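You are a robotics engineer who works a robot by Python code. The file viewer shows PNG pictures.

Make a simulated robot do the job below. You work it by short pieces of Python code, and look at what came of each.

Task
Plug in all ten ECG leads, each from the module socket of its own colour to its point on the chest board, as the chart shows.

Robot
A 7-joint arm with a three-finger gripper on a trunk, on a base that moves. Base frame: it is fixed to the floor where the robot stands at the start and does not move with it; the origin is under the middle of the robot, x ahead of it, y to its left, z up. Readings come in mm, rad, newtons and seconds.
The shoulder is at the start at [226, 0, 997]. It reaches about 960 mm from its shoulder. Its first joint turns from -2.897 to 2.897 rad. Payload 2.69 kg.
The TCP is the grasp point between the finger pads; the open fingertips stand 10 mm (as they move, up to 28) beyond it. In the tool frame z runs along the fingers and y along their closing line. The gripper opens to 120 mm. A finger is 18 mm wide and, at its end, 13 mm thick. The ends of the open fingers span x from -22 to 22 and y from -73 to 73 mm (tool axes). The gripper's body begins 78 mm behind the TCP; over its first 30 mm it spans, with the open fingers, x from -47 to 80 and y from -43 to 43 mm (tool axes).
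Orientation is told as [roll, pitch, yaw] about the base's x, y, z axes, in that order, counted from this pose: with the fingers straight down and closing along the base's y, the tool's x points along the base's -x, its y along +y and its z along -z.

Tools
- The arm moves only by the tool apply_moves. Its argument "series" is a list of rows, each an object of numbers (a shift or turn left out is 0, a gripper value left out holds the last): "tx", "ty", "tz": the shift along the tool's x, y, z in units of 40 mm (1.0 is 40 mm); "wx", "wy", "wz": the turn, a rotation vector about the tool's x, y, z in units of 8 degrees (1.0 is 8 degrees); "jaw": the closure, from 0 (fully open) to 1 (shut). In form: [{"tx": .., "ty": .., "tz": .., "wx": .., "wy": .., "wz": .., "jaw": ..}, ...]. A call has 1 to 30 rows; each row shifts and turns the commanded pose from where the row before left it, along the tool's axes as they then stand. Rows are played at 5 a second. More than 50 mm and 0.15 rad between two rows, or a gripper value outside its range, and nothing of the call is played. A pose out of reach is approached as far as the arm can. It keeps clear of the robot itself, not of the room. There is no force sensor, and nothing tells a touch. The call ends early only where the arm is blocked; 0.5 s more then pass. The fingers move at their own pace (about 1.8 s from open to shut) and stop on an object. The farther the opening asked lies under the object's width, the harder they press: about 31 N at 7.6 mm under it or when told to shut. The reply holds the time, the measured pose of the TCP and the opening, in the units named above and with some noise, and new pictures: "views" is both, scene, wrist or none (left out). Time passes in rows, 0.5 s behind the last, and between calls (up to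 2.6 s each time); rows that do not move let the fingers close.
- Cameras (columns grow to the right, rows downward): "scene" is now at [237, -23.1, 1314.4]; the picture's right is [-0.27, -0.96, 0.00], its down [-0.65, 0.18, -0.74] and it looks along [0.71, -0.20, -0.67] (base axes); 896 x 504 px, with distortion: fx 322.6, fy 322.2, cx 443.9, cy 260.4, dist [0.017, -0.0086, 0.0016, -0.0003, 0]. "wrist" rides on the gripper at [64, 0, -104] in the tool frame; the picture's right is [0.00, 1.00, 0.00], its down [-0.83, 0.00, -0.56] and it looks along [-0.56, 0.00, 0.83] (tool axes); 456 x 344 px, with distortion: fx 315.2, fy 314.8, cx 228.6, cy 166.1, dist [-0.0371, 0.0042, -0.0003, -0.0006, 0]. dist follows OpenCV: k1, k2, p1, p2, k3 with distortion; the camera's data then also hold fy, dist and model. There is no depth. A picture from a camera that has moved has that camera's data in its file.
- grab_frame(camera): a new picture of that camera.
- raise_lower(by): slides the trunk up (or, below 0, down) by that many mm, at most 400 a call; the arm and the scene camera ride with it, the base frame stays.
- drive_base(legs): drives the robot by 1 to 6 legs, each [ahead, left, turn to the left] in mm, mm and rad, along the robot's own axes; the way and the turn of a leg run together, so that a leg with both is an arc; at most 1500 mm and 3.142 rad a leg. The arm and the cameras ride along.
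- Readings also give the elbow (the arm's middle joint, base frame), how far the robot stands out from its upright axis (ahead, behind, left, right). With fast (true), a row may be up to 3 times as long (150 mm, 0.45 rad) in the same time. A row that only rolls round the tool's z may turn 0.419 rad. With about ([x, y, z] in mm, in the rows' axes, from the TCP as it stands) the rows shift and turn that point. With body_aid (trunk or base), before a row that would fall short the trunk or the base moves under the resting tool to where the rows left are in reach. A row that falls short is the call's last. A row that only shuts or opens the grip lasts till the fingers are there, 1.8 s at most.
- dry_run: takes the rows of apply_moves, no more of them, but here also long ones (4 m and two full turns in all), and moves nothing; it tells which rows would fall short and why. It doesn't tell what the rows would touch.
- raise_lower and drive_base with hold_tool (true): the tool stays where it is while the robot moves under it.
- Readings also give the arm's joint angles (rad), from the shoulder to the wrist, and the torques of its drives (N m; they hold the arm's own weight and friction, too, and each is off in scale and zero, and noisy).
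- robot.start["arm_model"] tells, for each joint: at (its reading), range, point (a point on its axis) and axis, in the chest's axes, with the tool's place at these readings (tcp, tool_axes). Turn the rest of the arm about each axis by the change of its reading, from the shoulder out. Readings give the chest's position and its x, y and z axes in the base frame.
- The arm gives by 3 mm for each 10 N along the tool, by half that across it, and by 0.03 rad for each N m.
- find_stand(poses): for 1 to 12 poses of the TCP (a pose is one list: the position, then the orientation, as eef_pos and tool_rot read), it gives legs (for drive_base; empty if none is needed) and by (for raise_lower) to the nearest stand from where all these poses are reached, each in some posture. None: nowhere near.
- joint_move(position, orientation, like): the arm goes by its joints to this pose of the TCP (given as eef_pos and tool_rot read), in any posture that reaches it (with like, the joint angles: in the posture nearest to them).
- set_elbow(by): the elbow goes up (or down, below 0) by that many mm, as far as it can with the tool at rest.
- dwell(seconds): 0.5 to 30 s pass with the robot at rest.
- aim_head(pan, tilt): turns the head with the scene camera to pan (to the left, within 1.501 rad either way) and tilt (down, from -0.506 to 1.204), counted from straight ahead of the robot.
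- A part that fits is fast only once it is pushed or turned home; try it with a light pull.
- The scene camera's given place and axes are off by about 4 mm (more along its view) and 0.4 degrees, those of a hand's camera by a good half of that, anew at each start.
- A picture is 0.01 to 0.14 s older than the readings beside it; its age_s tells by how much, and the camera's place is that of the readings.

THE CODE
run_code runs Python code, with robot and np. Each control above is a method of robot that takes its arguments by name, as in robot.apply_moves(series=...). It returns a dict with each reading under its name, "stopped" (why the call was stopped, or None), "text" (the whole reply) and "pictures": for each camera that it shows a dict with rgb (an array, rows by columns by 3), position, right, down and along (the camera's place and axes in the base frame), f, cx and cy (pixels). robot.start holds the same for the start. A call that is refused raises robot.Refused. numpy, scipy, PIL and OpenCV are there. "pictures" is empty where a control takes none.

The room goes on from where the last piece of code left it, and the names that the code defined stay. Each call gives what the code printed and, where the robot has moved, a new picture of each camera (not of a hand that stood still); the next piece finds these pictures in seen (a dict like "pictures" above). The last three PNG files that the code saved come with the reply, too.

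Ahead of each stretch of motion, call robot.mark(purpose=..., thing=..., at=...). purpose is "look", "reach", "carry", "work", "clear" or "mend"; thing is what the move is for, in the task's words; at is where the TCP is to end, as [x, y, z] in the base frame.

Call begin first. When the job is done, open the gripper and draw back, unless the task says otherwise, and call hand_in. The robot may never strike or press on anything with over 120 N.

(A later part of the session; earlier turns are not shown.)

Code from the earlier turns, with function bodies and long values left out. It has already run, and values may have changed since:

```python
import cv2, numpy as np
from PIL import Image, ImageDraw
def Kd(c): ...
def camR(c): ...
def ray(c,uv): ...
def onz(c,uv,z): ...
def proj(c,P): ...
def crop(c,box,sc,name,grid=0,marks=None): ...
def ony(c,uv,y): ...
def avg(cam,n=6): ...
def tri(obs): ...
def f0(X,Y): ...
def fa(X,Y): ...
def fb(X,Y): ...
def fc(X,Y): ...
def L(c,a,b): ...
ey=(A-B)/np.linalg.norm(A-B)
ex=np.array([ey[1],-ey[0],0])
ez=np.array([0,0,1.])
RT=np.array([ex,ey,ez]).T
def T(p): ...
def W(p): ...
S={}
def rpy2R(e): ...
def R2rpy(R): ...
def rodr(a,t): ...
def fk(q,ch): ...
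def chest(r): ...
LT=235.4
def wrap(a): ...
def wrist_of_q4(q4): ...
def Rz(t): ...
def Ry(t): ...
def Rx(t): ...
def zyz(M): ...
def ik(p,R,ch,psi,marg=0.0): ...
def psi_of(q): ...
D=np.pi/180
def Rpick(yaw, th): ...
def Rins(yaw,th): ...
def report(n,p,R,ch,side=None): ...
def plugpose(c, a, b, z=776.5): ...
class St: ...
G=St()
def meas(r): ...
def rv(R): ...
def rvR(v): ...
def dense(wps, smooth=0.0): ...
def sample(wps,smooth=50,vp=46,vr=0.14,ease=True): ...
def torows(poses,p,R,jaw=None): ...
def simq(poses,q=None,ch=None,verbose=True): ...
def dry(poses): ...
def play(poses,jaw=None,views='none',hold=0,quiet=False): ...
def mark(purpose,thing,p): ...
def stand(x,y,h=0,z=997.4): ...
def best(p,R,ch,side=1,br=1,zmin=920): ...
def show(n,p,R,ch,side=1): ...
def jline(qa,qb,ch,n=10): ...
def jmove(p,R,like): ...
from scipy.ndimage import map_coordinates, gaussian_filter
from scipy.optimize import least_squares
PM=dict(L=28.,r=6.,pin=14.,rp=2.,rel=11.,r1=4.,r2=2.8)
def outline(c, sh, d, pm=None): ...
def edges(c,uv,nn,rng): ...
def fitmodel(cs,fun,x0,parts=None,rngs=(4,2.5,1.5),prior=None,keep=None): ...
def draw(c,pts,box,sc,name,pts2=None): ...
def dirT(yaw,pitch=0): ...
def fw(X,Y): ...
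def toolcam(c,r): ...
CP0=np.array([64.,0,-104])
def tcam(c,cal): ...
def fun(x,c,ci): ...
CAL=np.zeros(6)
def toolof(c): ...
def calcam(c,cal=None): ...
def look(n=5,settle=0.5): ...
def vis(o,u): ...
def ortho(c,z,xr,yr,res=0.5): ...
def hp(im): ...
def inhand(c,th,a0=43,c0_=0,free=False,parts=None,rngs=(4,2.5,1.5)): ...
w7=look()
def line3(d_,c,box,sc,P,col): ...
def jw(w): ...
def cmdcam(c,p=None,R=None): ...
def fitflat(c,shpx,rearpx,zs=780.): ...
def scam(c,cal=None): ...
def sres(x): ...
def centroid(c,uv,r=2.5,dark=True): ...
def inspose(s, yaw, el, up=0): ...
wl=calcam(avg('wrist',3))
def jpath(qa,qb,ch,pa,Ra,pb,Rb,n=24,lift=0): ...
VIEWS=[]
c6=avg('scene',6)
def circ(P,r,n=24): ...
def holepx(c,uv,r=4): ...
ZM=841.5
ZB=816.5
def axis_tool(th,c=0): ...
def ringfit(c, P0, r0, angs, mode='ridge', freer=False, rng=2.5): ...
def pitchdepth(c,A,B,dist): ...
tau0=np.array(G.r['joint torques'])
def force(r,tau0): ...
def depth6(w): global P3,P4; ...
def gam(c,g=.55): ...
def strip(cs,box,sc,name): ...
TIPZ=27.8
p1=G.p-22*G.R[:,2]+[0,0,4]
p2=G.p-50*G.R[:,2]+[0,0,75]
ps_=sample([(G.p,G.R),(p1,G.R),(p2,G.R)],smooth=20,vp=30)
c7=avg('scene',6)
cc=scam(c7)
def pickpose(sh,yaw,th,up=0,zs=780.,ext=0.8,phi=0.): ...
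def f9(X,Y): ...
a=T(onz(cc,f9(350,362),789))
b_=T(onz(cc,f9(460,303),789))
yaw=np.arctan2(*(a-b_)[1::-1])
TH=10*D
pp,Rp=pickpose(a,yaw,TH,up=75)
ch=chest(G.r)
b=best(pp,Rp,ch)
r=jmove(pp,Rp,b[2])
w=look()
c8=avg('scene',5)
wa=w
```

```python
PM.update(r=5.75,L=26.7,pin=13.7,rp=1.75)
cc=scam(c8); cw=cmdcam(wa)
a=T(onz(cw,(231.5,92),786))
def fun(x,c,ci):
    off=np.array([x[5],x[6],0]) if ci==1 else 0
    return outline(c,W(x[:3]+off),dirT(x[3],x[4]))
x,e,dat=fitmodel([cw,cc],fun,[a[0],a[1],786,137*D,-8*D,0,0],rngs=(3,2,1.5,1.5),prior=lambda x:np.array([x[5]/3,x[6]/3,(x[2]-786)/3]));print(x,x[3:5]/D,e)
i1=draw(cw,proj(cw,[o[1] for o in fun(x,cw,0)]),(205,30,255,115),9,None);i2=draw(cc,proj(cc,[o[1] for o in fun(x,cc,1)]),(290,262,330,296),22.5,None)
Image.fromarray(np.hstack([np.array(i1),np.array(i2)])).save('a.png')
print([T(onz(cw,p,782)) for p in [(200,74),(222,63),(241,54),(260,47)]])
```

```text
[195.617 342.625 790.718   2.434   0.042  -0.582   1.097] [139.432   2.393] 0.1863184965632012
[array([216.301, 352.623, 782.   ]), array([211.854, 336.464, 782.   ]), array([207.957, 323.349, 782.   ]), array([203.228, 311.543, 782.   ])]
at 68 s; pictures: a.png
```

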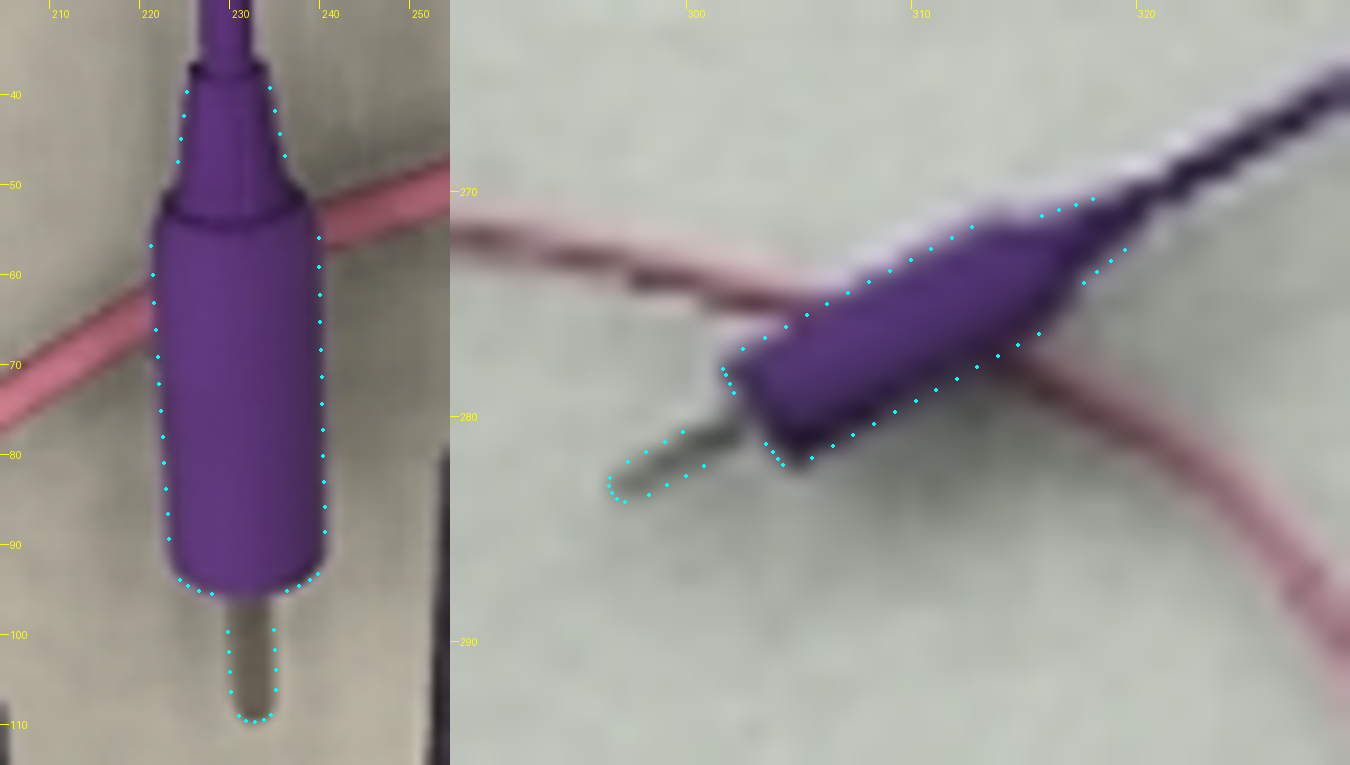

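```python
PLG=x.copy(); TH=15.5*D
pp,Rp=pickpose(PLG[:2],PLG[3],TH,zs=780.2,ext=1.0)
r=play(sample([(G.p,G.R),(pp+[0,0,25],Rp),(pp,Rp)],smooth=14,vp=18),quiet=True); w=look()
cw2=cmdcam(w); cc2=scam(avg('scene',5))
x2,e,dat=fitmodel([cw2],lambda x,c,ci:outline(c,W([x[0],x[1],PLG[2]]),dirT(x[2],PLG[4])),[PLG[0],PLG[1],PLG[3]],rngs=(4,2.5,1.5));print(x2,x2[2]/D,e)
sh=G.R.T@(W([x2[0],x2[1],PLG[2]])-G.p);dd=G.R.T@dirT(x2[2],PLG[4]);print(sh,dd,'beyond corner',(sh-[-22,0,TIPZ])@dd)
draw(cw2,proj(cw2,[o[1] for o in outline(cw2,W([x2[0],x2[1],PLG[2]]),dirT(x2[2],PLG[4]))]),(170,60,290,200),6,'a.png')
```

```text
cam-tool T [216.49 323.01 813.35] lag [-1.64 -0.34  0.48] [0.05 0.09 0.05] w 20.6 tau [0.32, 24.23, -11.91, -1.12, 0.24, 0.22, -0.12]
[197.605 342.748   2.441] 139.85639835227332 0.16005368451772325
[-21.254  -1.387  28.881] [-0.974  0.007  0.227] beyond corner -0.49189084190930227
at 70 s; pictures: scene, wrist, a.png
```

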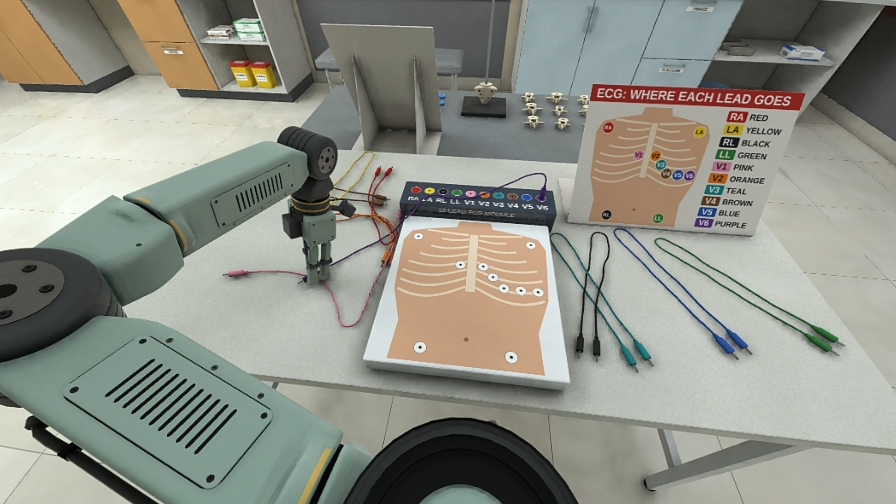

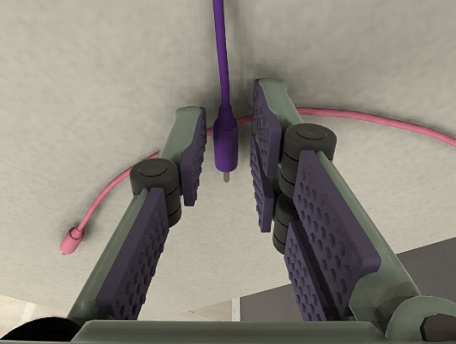

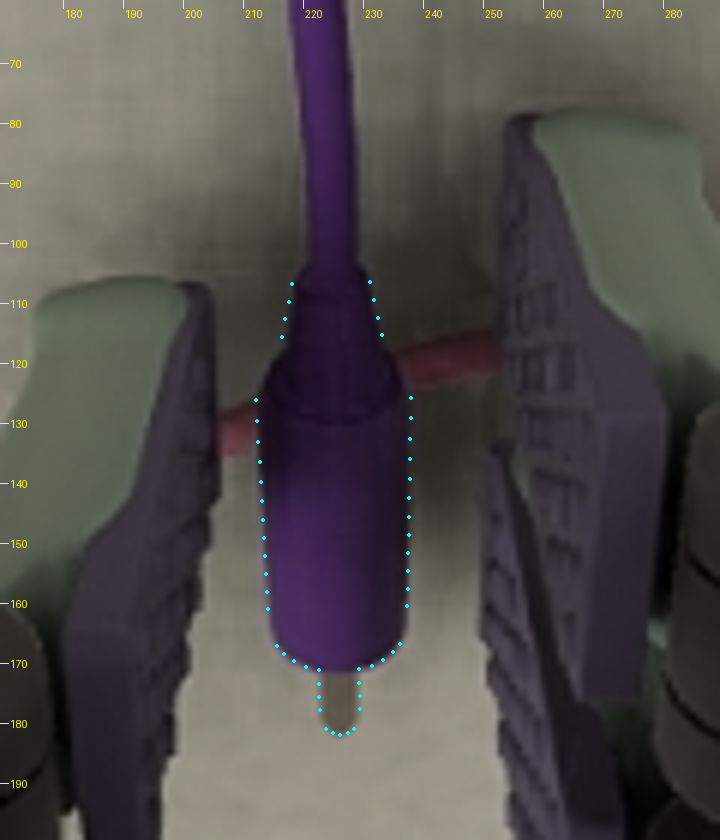

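```python
p1=G.p-dirT(PLG[3])*0.8-1.2*G.R[:,1]
r=play([(p1+[0,0,.4],G.R),(p1+[0,0,-.8],G.R)],quiet=True)
r=play([(G.p,G.R)],jaw=jw(5.0),quiet=True); print(r['grip_width'])
mark('carry','purple lead (V6) to chest point V6',S['V6']+[0,0,25])
if r['grip_width']>10:
    r=play(sample([(G.p,G.R),(G.p+[0,0,90]+20*ex,G.R)],vp=30),quiet=True)
w=look(); wl2=w
strip([w7,wl,cw2,wl2],(205,90,255,200),7,'a.png')
```

```text
11.9
cam-tool T [238.91 324.19 901.29] lag [-0.6   0.44 -0.78] [0.04 0.14 0.06] w 11.9 tau [-0.16, 25.82, -11.59, -2.37, 0.42, 0.31, -0.11]
at 77 s; pictures: scene, wrist, a.png
```

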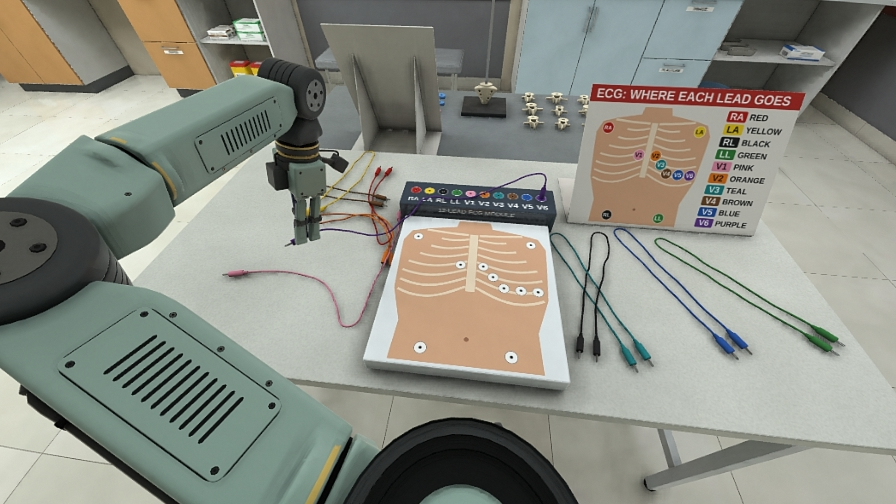

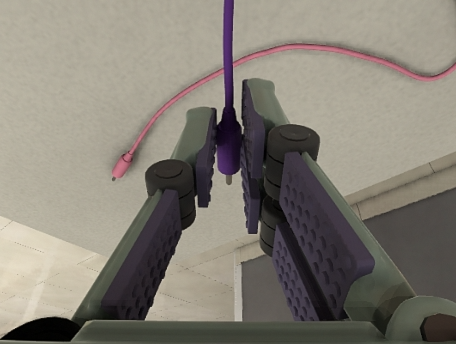

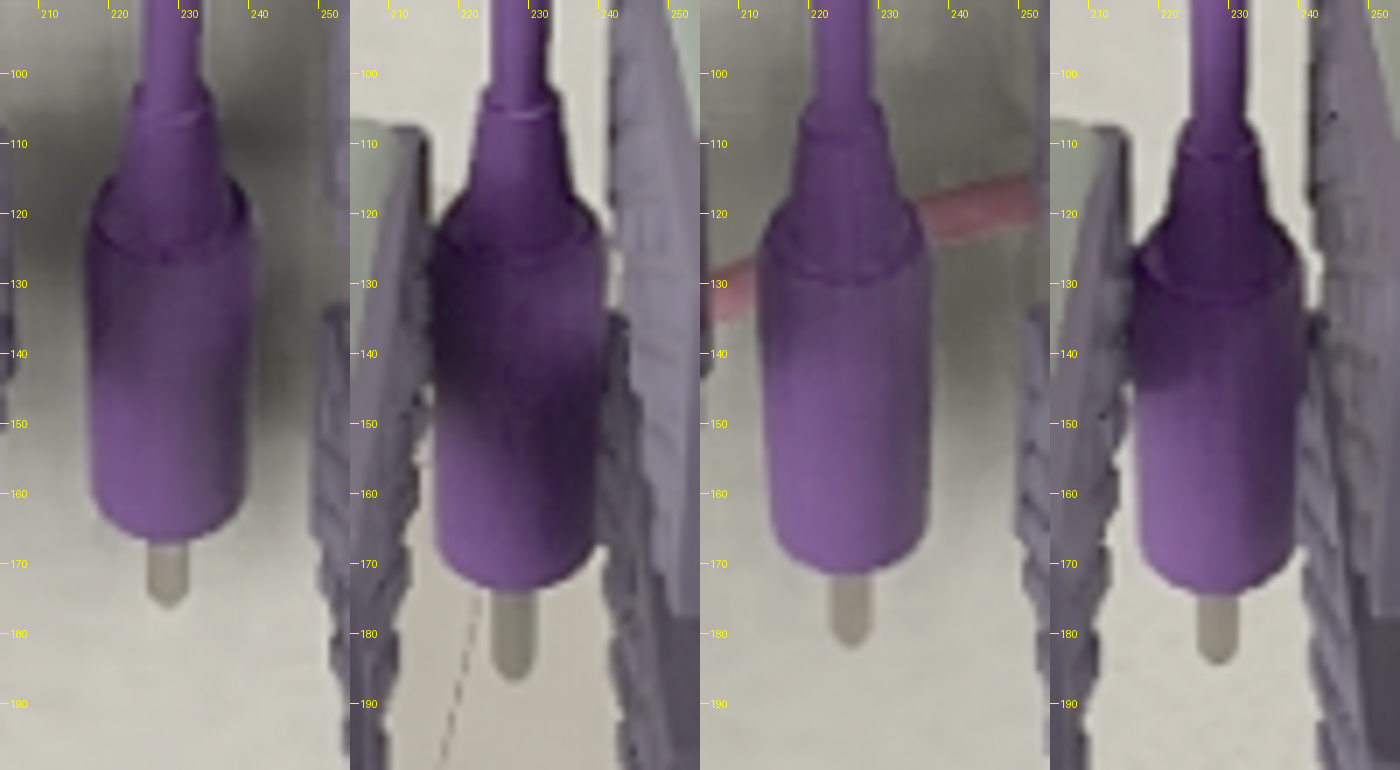

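```python
def inhand2(c,th,d0,a0=44,sth=2.,sd=.8,parts=('sh','pin','tip','rel')):
    # th: expected angle of the plug in the grip; d0: expected depth of its axis behind the far finger corner
    t=tcam(c,CAL)
    def pose(x):
        h=x[3]; d=np.array([-np.cos(h),x[2],np.sin(h)]); n=np.array([-np.sin(h),0,-np.cos(h)]); d/=np.linalg.norm(d)
        return np.array([22,x[1],TIPZ])+x[4]*n+x[0]*d*[1,0,1],d
    x,e,dat=fitmodel([t],lambda x,c,ci:outline(c,*pose(x)),[a0,0,0,th,d0],parts=parts,rngs=(4,2.5,1.5,1.5),prior=lambda x:.25*np.array([(x[3]-th)/(sth*D),(x[4]-d0-(x[3]-th)*25)/sd]))
    sh,dd=pose(x); print('a %.2f (corner %.2f) y %.2f yaw %.2f th %.1f d %.2f res %.2f'%(x[0],44*np.cos(x[3]),x[1],x[2]/D,x[3]/D,x[4],e),'tip',sh+PM['pin']*dd)
    return dict(sh=sh,d=dd,tip=sh+PM['pin']*dd,th=x[3])
inhand2(w7,15*D,5.8);inhand2(wl,8*D,5.8)
HS=inhand2(wl2,13.5*D,9.2)
def inspose(s,yaw,el,up=0,upright=True):
    R=Rins(yaw,el)
    if upright: R=R@Rz(np.arcsin(-HS['d'][1]))  if False else R
    return s+[0,0,up]-R@HS['tip'],R
for n,sft in dict(RA=(323.1,126.7),V1=(251.8,28.2),V2=(251.8,-17.6),V3=(227,-37.4)).items(): print(n,np.array(sft)-T(S[n])[:2])
for n in ('RA','V1','V2','V3','V4','V5','V6','LA','RL','LL'): S[n]=W(np.r_[T(S[n])[:2]+[-2.8,0],ZB])
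for i,n in enumerate('V6 V5 V4 V3 V2 V1 LL RL LA RA'.split()): S['m'+n]=W([457.5,-144+33*i,ZM])
def lowpts(p,R):
    return [p+R@np.array(v) for v in ([22,0,28],[-22,0,28],[-37,0,32],[-47,0,-86],[-47,0,-120],[80,0,-95])]+[p-LT*R[:,2]-[0,0,60]]
def surf(P):
    t=T(P)
    if 395<t[0]<500 and abs(t[1]-5)<195: return ZM
    if 20<t[0]<400 and abs(t[1]-5)<178: return ZB
    if t[0]>440 and -640<t[1]<-205: return 780+min(300,(t[0]-440)*2.2)
    return 780.
def clear(poses): return round(min(P[2]-surf(P) for p,R in poses for P in lowpts(p,R)),1)
EL=14*D
pe,Re=inspose(S['V6'],-80*D,EL,28)
def tippose(t,R): return (W(t)-R@HS['tip'],R)
def mix(Ra,Rb,t): return Ra@rvR(t*rv(Ra.T@Rb))
R2=Rins(-95*D,25*D)
wps=[(G.p,G.R),tippose([265,50,1010],mix(G.R,R2,.6)),tippose([230,-340,1020],R2),tippose([200,-250,900],Rins(-88*D,16*D)),(pe,Re)]
ps_=sample(wps,smooth=90);q=simq(ps_);print(clear(ps_),dry(ps_))
for k in range(3,len(ps_),3): print(k,simq(ps_[:k],verbose=False))
```

```text
a 44.58 (corner 42.23) y 0.08 yaw -0.78 th 16.3 d 5.72 res 0.14 tip [-35.542  -0.11   38.652]
a 44.12 (corner 43.67) y -0.22 yaw -0.58 th 7.0 d 5.40 res 0.17 tip [-36.038  -0.361  29.536]
a 43.09 (corner 42.86) y -0.05 yaw -0.04 th 13.1 d 9.81 res 0.25 tip [-35.532  -0.063  31.099]
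RA [-3.699 -0.779]
V1 [-2.877  0.074]
V2 [-2.841  0.235]
V3 [-2.903  0.452]
ok 22 q [-1.514  1.144  1.538  2.275  0.946  0.866  0.921] psi 67 min margin 0.21 min elbow z 849
26.4 every row is in reach
3 [-1.357  1.933  1.418  1.604  1.097  1.754  0.57 ]
6 [-1.282  1.866  1.226  1.62   0.871  1.685  0.584]
9 [-1.156  1.782  1.123  1.716  0.759  1.491  0.544]
12 [-0.998  1.734  1.133  1.862  0.758  1.192  0.498]
15 [-0.763  1.678  1.192  1.914  0.839  0.89   0.507]
18 [-1.054  1.381  1.385  2.22   0.985  0.688  0.637]
21 [-1.462  1.153  1.518  2.281  0.968  0.847  0.877]
at 78 s; pictures: scene, wrist
```

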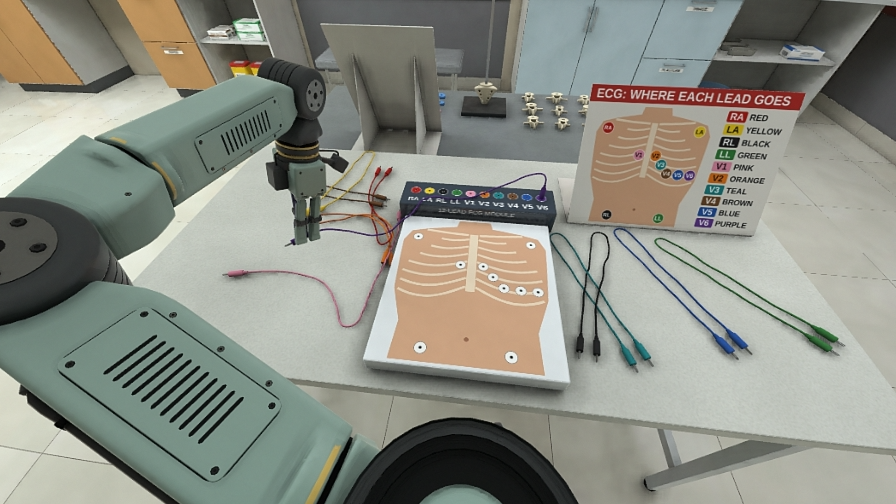

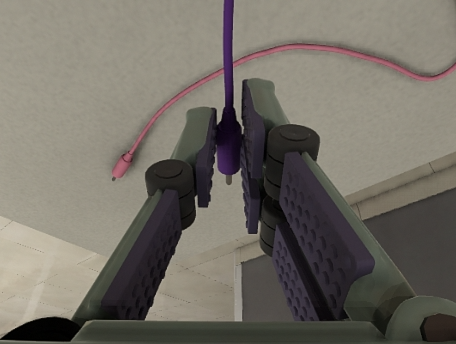

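```python
def jposes(qa,qb,ch,n=16): return [fk(qa+(qb-qa)*t,ch)[:2] for t in np.linspace(0,1,n+1)]
def like_for(p,R,psi,br,qref=None):
    so=[s for s in ik(p,R,chest(G.r),psi*D,0.02) if s[0][5]*br>0]
    return so[0][0] if so else None
def jgo(p,R,qb,minc=15):
    qa=np.array(G.r['joint angles']); c=clear(jposes(qa,qb,chest(G.r)))
    if c<minc: print('joint line too low',c); return False
    try: jmove(p,R,qb); return True
    except robot.Refused as e: print('refused',e); return False
ps_=sample(wps[:2]+[tippose([225,-345,1000],R2)],smooth=90);q=simq(ps_)
pe,Re=inspose(S['V6'],-80*D,EL,40); qb=like_for(pe,Re,110,1);print(qb);jline(q,qb,chest(G.r),5)
r=play(ps_); c9=calcam(avg('wrist',2)); c10=avg('scene',2)
ok=jgo(pe,Re,qb)
w=look()
crop(c10,(330,120,720,400),2.5,'a.png')
```

```text
ok 17 q [-0.682  1.623  1.216  1.929  0.931  0.83   0.485] psi 81 min margin 0.21 min elbow z 1029
[-1.439  1.834  1.829  2.28  -0.152  0.578  1.866]
0.0 [ 224. -357. 1033.] [-0.08 -0.9  -0.42] [-0.04 -0.42  0.91] wrist [ 245. -119. 1145.]
0.2 [ 214. -314.  996.] [-0.12 -0.9  -0.42] [-0.07 -0.42  0.91] wrist [ 245.  -77. 1107.]
0.4 [ 207. -269.  964.] [-0.12 -0.91 -0.39] [-0.07 -0.39  0.92] wrist [ 238.  -29. 1067.]
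0.6 [ 202. -224.  938.] [-0.08 -0.94 -0.34] [-0.04 -0.34  0.94] wrist [ 222.   22. 1028.]
0.8 [ 201. -178.  915.] [ 0.02 -0.96 -0.29] [-0.   -0.29  0.96] wrist [195.  74. 990.]
1.0 [ 201. -129.  892.] [ 0.17 -0.96 -0.24] [ 0.04 -0.24  0.97] wrist [157. 123. 955.]
t 82.1 T [ 223.7 -331.1 1044.8] err [-2.34  0.74 -0.55] [0.1  0.21 0.14] w 11.9 q [-0.686, 1.623, 1.222, 1.941, 0.937, 0.82, 0.475] tau [-0.67, 20.65, -12.84, -1.3, -0.61, -0.95, -0.16] elbow [ 117.  199. 1032.]
t 84.9 T [ 195.8 -100.5  897.8] err [-0.54  1.24 -0.7 ] [-0.04  0.02 -0.07] w 11.9 q [-1.45, 1.796, 1.808, 2.281, -0.073, 0.574, 1.792] stopped None
cam-tool T [ 195.2  -100.94  897.34] lag [-1.15  0.82 -1.15] [-0.06  0.34 -0.23] w 11.9 tau [-0.29, 16.04, -11.51, 0.09, -1.14, 0.2, -0.15]
at 85 s; pictures: scene, wrist, a.png
```

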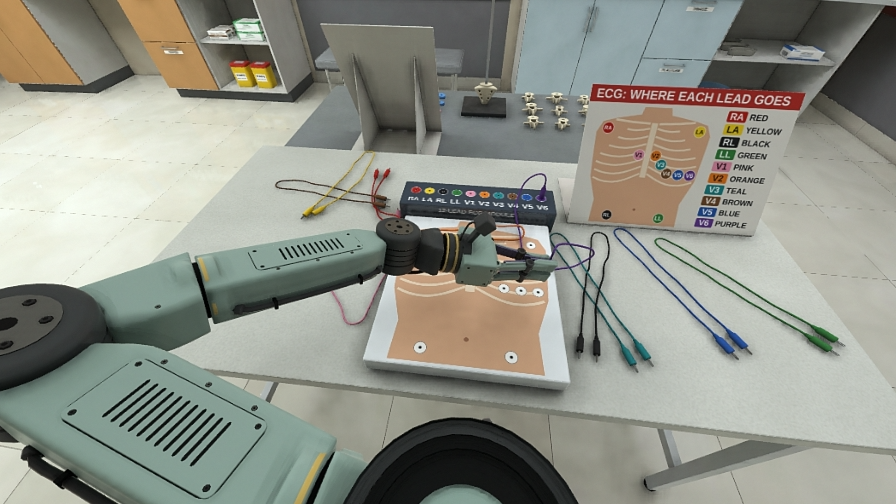

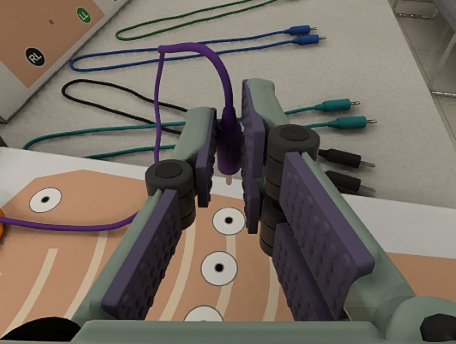

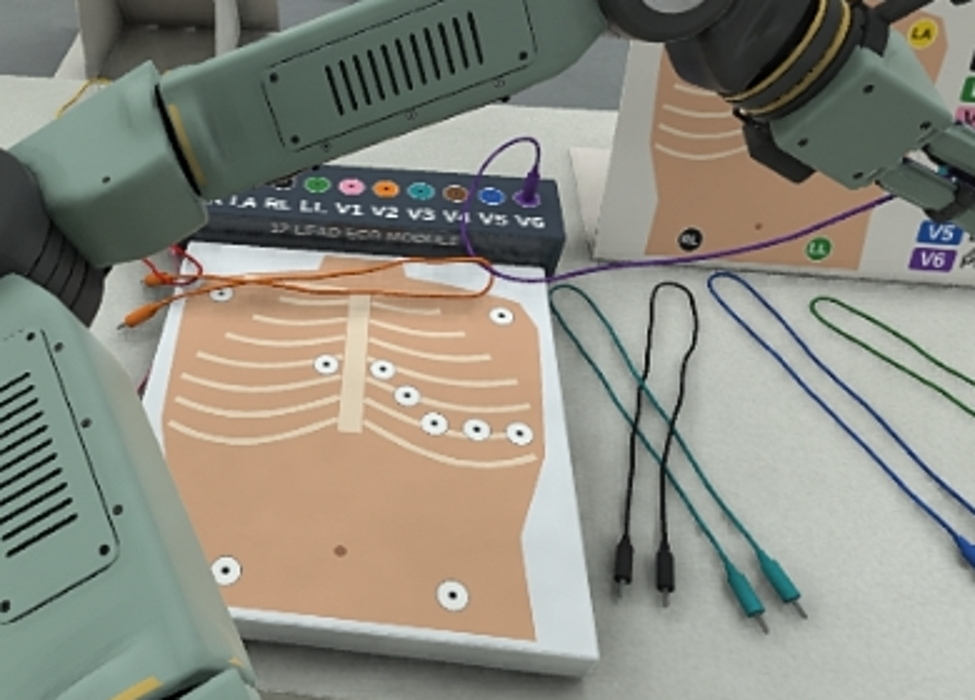

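```python
def discobs(c,P,name,angs=None,rng=3.):
    # edge or ridge points of a socket's ring, found about the expected centre P
    mod=name.startswith('m'); r=11.5 if mod else RB
    f=P-c['position']; f[2]=0; f/=np.linalg.norm(f); l=np.cross(ez,f)
    angs=np.arange(0,360,7.5) if angs is None else np.array(angs)
    m=np.cos(angs*D)[:,None]*f+np.sin(angs*D)[:,None]*l
    uv=proj(c,P+r*m); nn=proj(c,P+(r+.3)*m)-uv; nn/=np.linalg.norm(nn,axis=1)[:,None]
    ts=np.arange(-rng-2,rng+2.01,.2);pts=uv[:,None]+ts[None,:,None]*nn[:,None]
    pr=map_coordinates(c['rgb'].astype(float).min(-1),[pts[...,1],pts[...,0]],order=1,mode='nearest')
    if mod: g=pr[:,10:-10]-np.maximum(pr[:,:-20],pr[:,20:])
    else: g=pr[:,6:-14]-pr[:,14:-6]
    tt=ts[10:-10];off=[];st=[]
    for gi in g:
        k=np.argmax(gi*np.exp(-(tt/(1.8*rng))**2)); w_=np.clip(gi-.5*gi[k],0,None)*(np.abs(tt-tt[k])<=1.3); off.append((w_@tt)/(w_.sum()+1e-9)); st.append(gi[k])
    off=np.array(off);st=np.array(st);H,Wd=c['rgb'].shape[:2]
    ok=(st>(12 if mod else 25))&(uv[:,0]>4)&(uv[:,0]<Wd-5)&(uv[:,1]>4)&(uv[:,1]<316)
    e=uv+off[:,None]*nn
    ok&=~HMASK[np.clip(e[:,1].round().astype(int),0,H-1),np.clip(e[:,0].round().astype(int),0,Wd-1)]
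    return r*m[ok],e[ok],nn[ok]
HMASK=np.zeros((344,456),np.uint8)
for poly in ([(186,106),(217,106),(216,160),(212,208),(197,209),(184,229),(140,321),(0,344),(0,315),(70,316),(144,192),(145,162),(176,157)],
             [(241,78),(277,78),(284,122),(320,128),(321,160),(412,296),(456,292),(456,344),(300,322),(275,260),(259,254),(257,235),(246,235),(239,165)],
             [(0,318),(456,318),(456,344),(0,344)],[(215,100),(241,100),(241,172),(233,177),(233,189),(223,189),(223,177),(215,172)]):
    cv2.fillPoly(HMASK,[np.array(poly,np.int32)],1)
HMASK=cv2.dilate(HMASK,np.ones((3,3),np.uint8))>0
RB=9.5
def locate(c,names,off0=np.zeros(3),sig=.35,freer=False,show=None,rngs=(5,2.5,1.5)):
    # common shift of the mapped sockets that fits the picture; each may also move a little by itself
    n=len(names); x=np.r_[off0,np.zeros(2*n),0]
    cen=lambda x,i: S[names[i]]+x[:3]+np.r_[x[3+2*i:5+2*i],0]
    for rng in rngs:
        ob=[discobs(c,cen(x,i),names[i],rng=rng) for i in range(n)]
        def res(x):
            o=[((proj(c,cen(x,i)+m*(1+x[-1]))-e)*nn).sum(1)/.2 for i,(m,e,nn) in enumerate(ob) if len(m)>3]
            return np.concatenate(o+[x[3:-1]/sig*2,[x[-1]/(.1 if freer else .001)],(x[:3]-off0)/4])
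        s=least_squares(res,x,loss='cauchy',f_scale=1.5 if rng<4 else 5,x_scale='jac');x=s.x
    print('shift',(x[:3]@RT).round(2),'pts',[len(o[0]) for o in ob],'own',[(np.r_[x[3+2*i:5+2*i],0]@RT)[:2].round(2) for i in range(n)],'r',round(x[-1],4),'res',round(float(np.median(np.abs(s.fun)))*.2,2))
    if show: draw(c,np.vstack([o[1] for o in ob]),(0,100,330,344),3,show,np.array([proj(c,cen(x,i)) for i in range(n)]))
    return cen(x,0),x
cw=cmdcam(w); VIEWS.append((w,G.p,G.R))
h=holepx(w,(228.5,220),4.5); o0=onz(cw,h,ZB)-S['V6'];print(o0@RT)
Hc,x=locate(cw,['V6','V5','LA'],o0,freer=True,show='a.png')
HS=inhand2(w,13.3*D,9.5)
```

```text
[ 0.57  -2.522  0.   ]
shift [ 0.54 -2.41  0.21] pts [43, 48, 48] own [array([-0.05,  0.2 ]), array([0.04, 0.01]), array([ 0.02, -0.26])] r 0.0319 res 0.1
a 45.24 (corner 42.89) y -0.11 yaw -0.17 th 12.9 d 7.99 res 0.15 tip [-37.238  -0.145  33.144]
at 85 s; pictures: a.png
```

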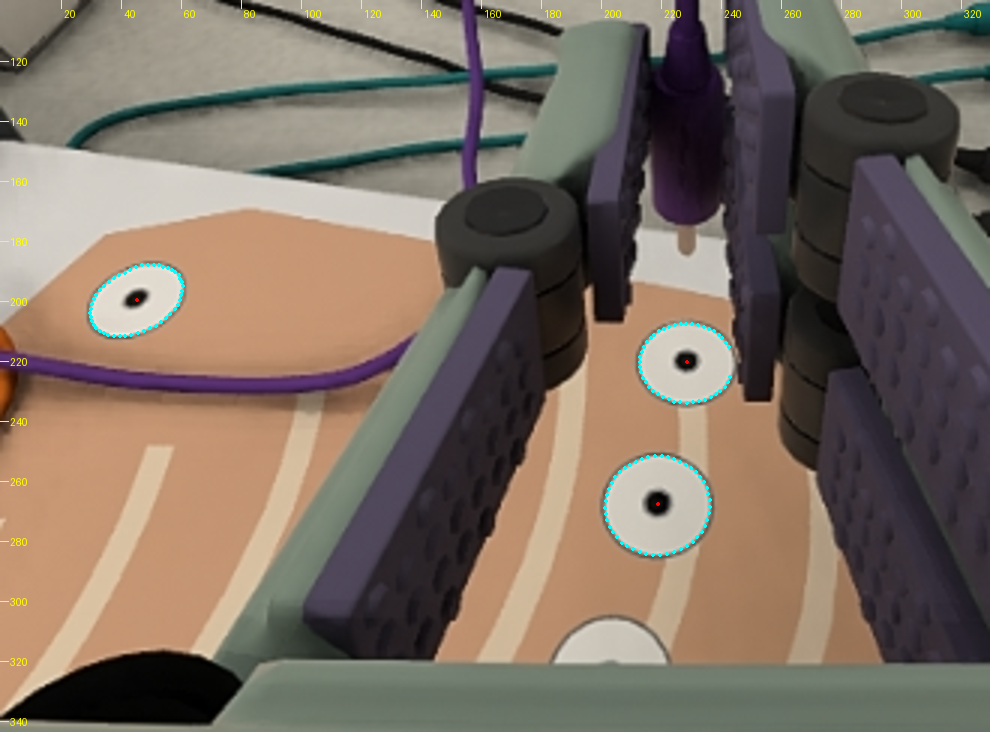

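```python
RB=9.8
HS=inhand2(wl2,13.2*D,9.5,sd=.3,sth=1)
def raydir(R):
    v=R@(HS['tip']-CP0-CAL[:3]); return v/np.linalg.norm(v)
def tipat(P,R): return (P-R@HS['tip'],R)
def pre(H,R,h=6.):
    v=raydir(R); return H+[0,0,-1.2]+v*(h+1.2)/v[2]
off=Hc-S['V6']
ps_=sample([(G.p,G.R),tipat(pre(Hc,G.R)+[0,0,8],G.R),tipat(pre(Hc,G.R),G.R)],smooth=8,vp=12)
r=play(ps_,quiet=True); w=look(); cw=cmdcam(w); VIEWS.append((w,G.p,G.R))
Hc,x=locate(cw,['V6','V5','V4','LA'],off,show='a.png')
print('hole-tip',(Hc-G.p-G.R@HS['tip'])@RT)
c11=scam(avg('scene',6))
draw(c11,proj(c11,[Hc,G.p+G.R@HS['tip'],G.p+G.R@[-47,0,-86],G.p+G.R@[-22,6,27.8]]),(440,230,580,320),8,'b.png')
```

```text
a 44.12 (corner 42.79) y -0.05 yaw -0.06 th 13.5 d 9.33 res 0.24 tip [-36.401  -0.066  32.2  ]
cam-tool T [195.62 -96.59 865.91] lag [-0.05  0.76  0.09] [-0.1   0.31 -0.21] w 11.9 tau [-0.16, 17.58, -10.92, 0.44, -1.23, 0.34, -0.17]
shift [-0.25 -2.41  0.45] pts [11, 48, 43, 48] own [array([0.07, 0.25]), array([0.13, 0.07]), array([-0.06, -0.14]), array([-0.28, -0.12])] r 0.0009 res 0.11
hole-tip [ 0.348 -5.709 -5.758]
at 87 s; pictures: scene, wrist, a.png, b.png
```

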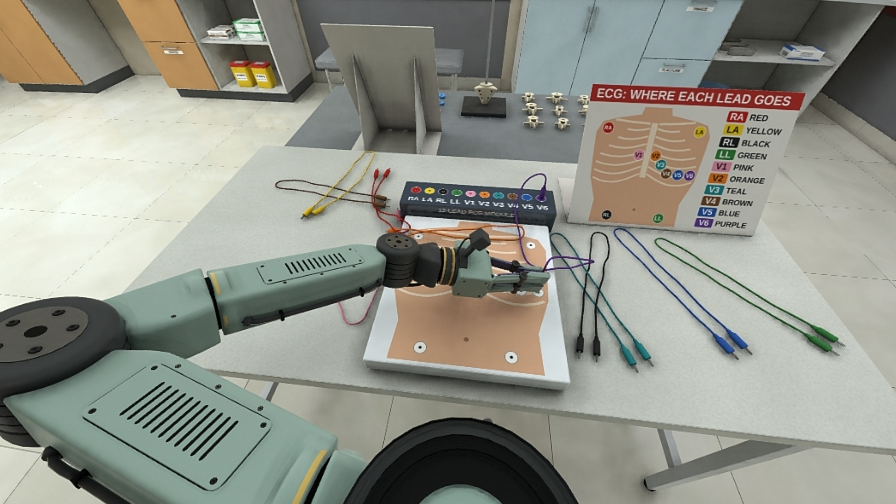

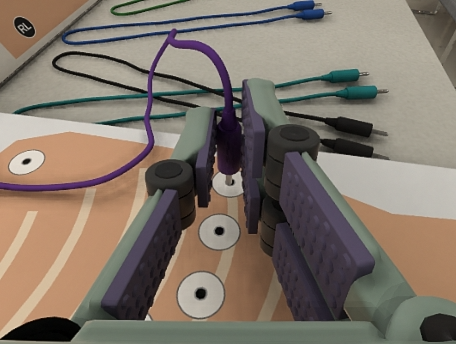

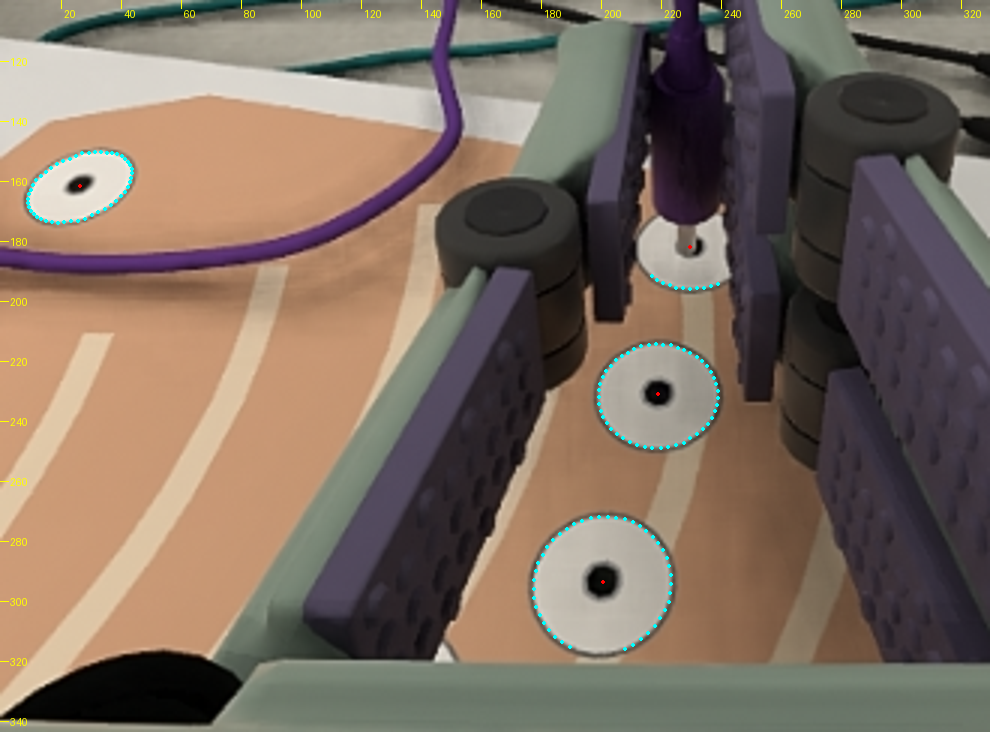

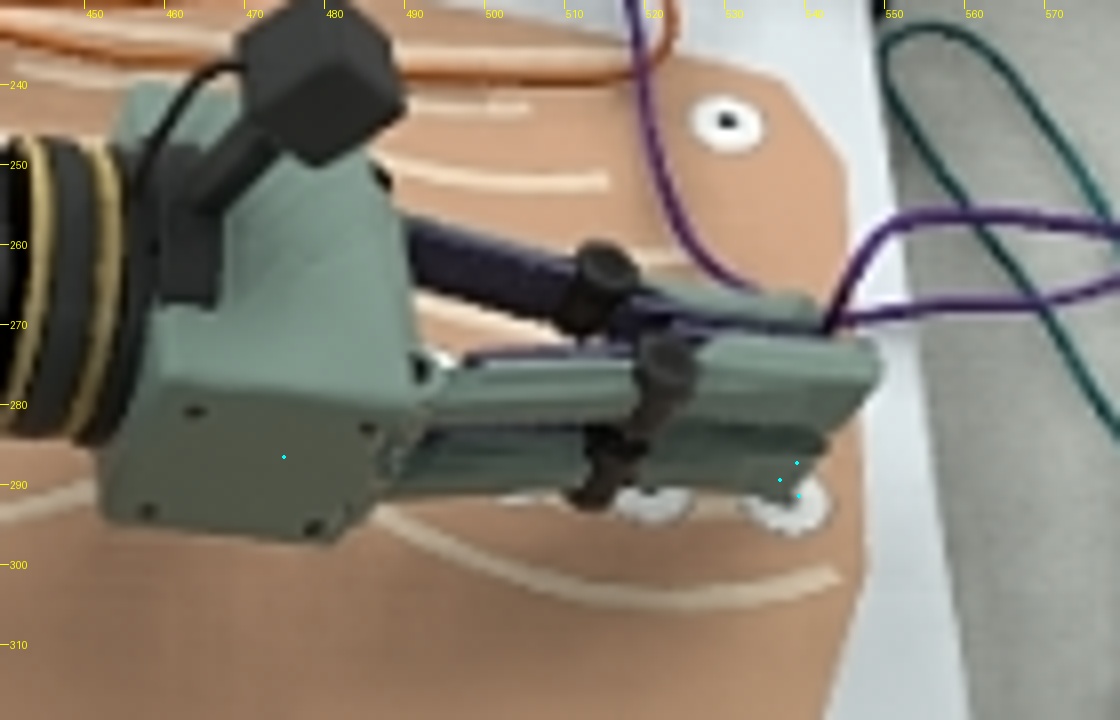

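```python
def enter(Hc,depth=6.):
    R=G.R; v=raydir(R); f=v*[1,1,0]; f/=np.linalg.norm(f)
    return [tipat(pre(Hc,R,2.),R),tipat(pre(Hc,R,-.6),R),tipat(pre(Hc,R,-2.),R),tipat(Hc+.4*f+[0,0,-4],R),tipat(Hc+.2*f+[0,0,-depth],R)]
def status(names,off,show=None):
    global w,cw
    w=look(); cw=cmdcam(w)
    H,x=locate(cw,names,off,show=show); ht=(H-G.p-G.R@HS['tip'])
    print('hole-tip',(ht@RT).round(2),'F',force(G.r,tau0).round(1)); return H,ht
tau0=np.array(G.r['joint torques']); H0=Hc.copy(); names=['V6','V5','V4','LA']
mark('work','purple lead (V6) into chest point V6',tipat(Hc-[0,0,13],G.R)[0])
r=play(enter(Hc),quiet=True)
H,ht=status(names,Hc-S['V6']+[0,0,-2])
strip([w],(195,140,265,210),9,'a.png')
```

```text
cam-tool T [ 194.6  -103.09  854.18] lag [-1.45  0.17  0.12] [-0.34  0.25 -0.09] w 11.9 tau [0.55, 17.39, -8.99, 1.08, -0.41, 0.28, -0.09]
shift [ 0.08 -2.32  0.13] pts [10, 48, 36, 30] own [array([-0.03,  0.37]), array([0.14, 0.1 ]), array([ 0.01, -0.18]), array([-0.4 , -0.14])] r 0.0008 res 0.1
hole-tip [0.2  0.4  5.68] F [0.8 1.9 5.9]
at 89 s; pictures: scene, wrist, a.png
```

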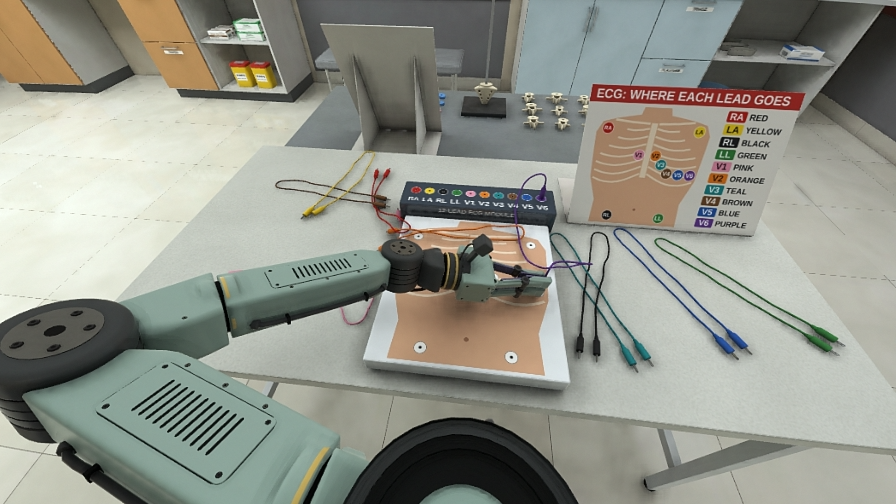

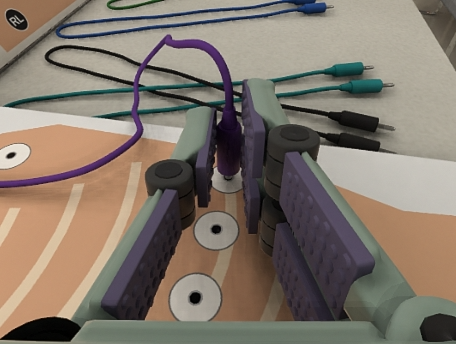

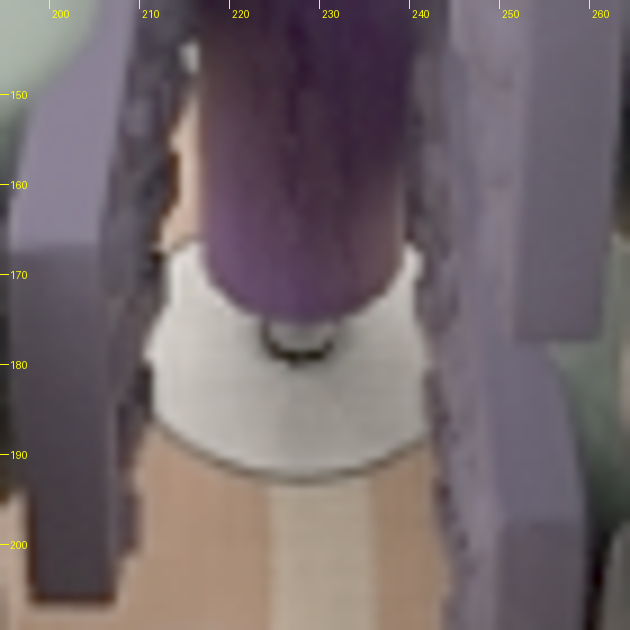

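```python
names=['V6','V5','V4']
r=play(sample([(G.p,G.R),(G.p+[0,0,-9],G.R)],vp=3,ease=False),quiet=True)
H,ht=status(names,H-S['V6']+[0,0,-2]); wA=w
if force(G.r,tau0)[2]<13:
    r=play([(G.p+[0,0,-2.5],G.R)],quiet=True)
    H,ht=status(names,H-S['V6']+[0,0,-1])
strip([wA,w],(195,100,265,210),7,'a.png')
```

```text
cam-tool T [ 195.28 -101.83  847.82] lag [-0.77  1.44  2.76] [-0.7   0.2  -0.38] w 11.9 tau [0.56, 17.79, -6.7, 0.65, 0.71, -0.28, -0.11]
shift [ 0.03 -2.16 -2.18] pts [5, 41, 41] own [array([-0.03,  0.46]), array([0.08, 0.03]), array([-0.1 , -0.33])] r 0.0003 res 0.11
hole-tip [ 0.14  0.66 12.36] F [ 0.7  2.5 13.5]
at 90 s; pictures: scene, wrist, a.png
```

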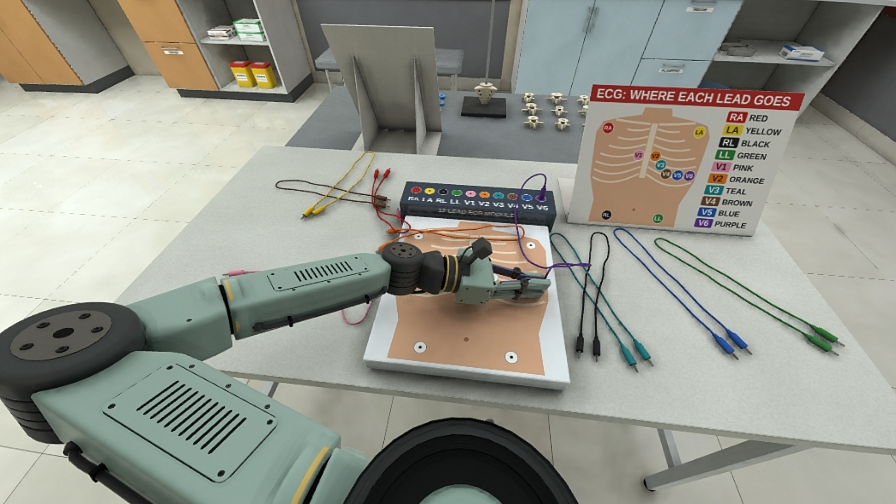

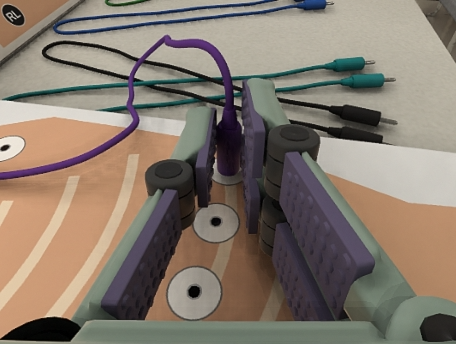

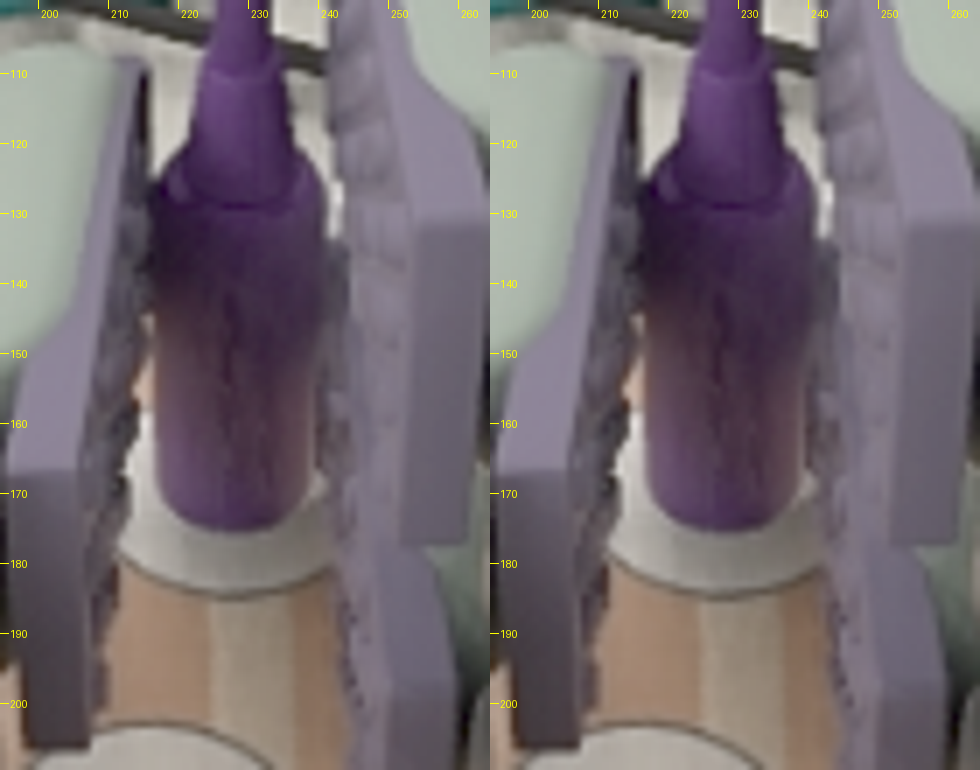

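```python
r=play([(G.p+[0,0,-2.5]+.5*ey,G.R)],quiet=True)
H,ht=status(names,H-S['V6']+[0,0,-1])
strip([wA,w],(195,100,265,210),7,'a.png')
```

```text
cam-tool T [ 195.41 -101.4   847.82] lag [-0.64  1.37  5.26] [-0.82  0.12 -0.31] w 11.9 tau [0.45, 18.17, -5.03, -0.18, 1.39, -0.34, -0.07]
shift [ 0.08 -2.07 -4.11] pts [3, 39, 43] own [array([-0., -0.]), array([0.09, 0.19]), array([-0.09, -0.19])] r 0.0001 res 0.12
hole-tip [ 0.23 -0.21 12.94] F [ 2.1  0.6 17.3]
at 91 s; pictures: scene, wrist, a.png
```

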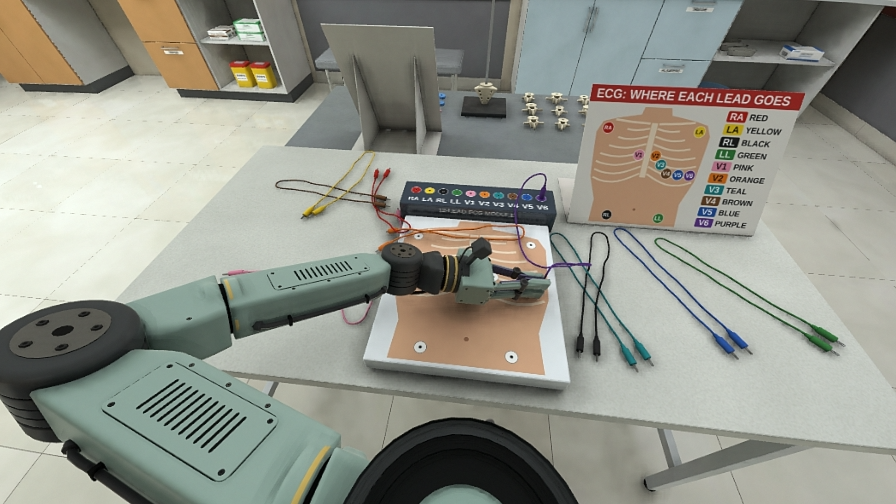

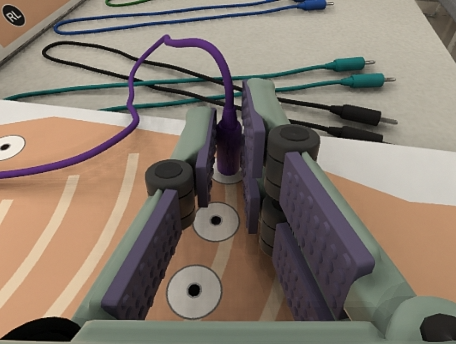

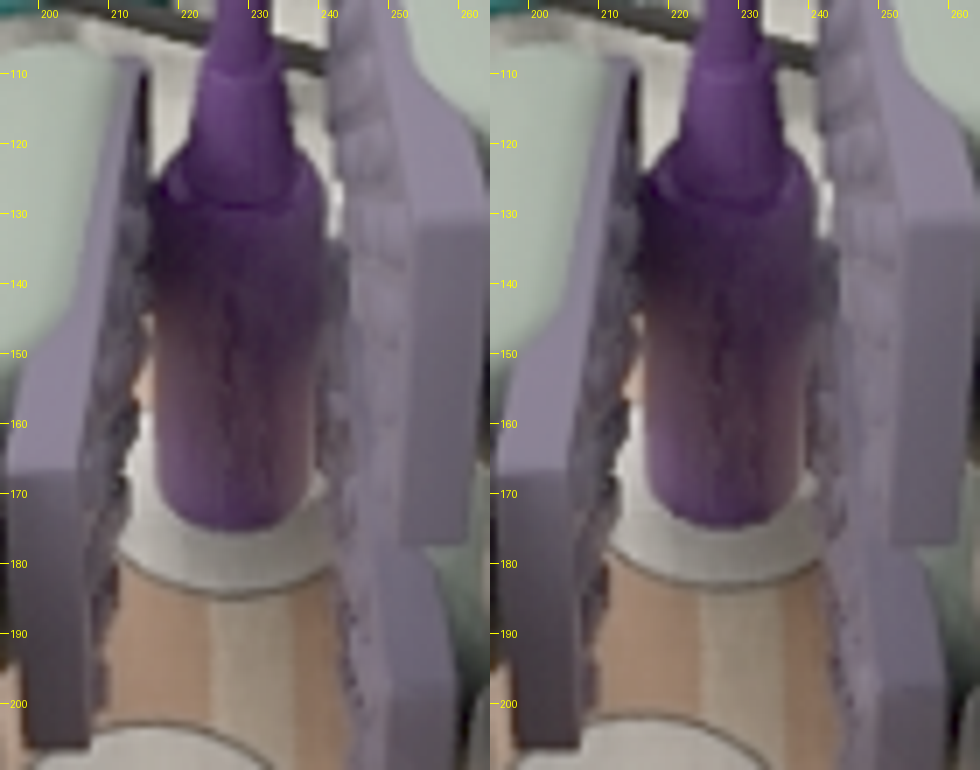

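```python
r=play([(G.p+[0,0,4],G.R),(G.p+[0,0,7],G.R)],quiet=True)
H,ht=status(names,H-S['V6']+[0,0,6])
c12=avg('scene',5)
strip([w],(195,100,265,210),6,'a.png'); crop(c12,(350,150,610,310),4.5,'b.png',grid=20)
```

```text
cam-tool T [ 195.6  -102.3   847.65] lag [-0.45  0.47 -1.91] [ 0.18  0.51 -0.38] w 11.9 tau [-0.46, 16.26, -14.33, 0.4, -2.27, 0.21, -0.1]
shift [-0.12 -2.09  2.36] pts [4, 41, 42] own [array([0.02, 0.19]), array([0.09, 0.02]), array([-0.2 , -0.24])] r 0.0003 res 0.08
hole-tip [ 0.05 -0.05 12.4 ] F [-2.9  1.2 -7.3]
at 93 s; pictures: scene, wrist, a.png, b.png
```

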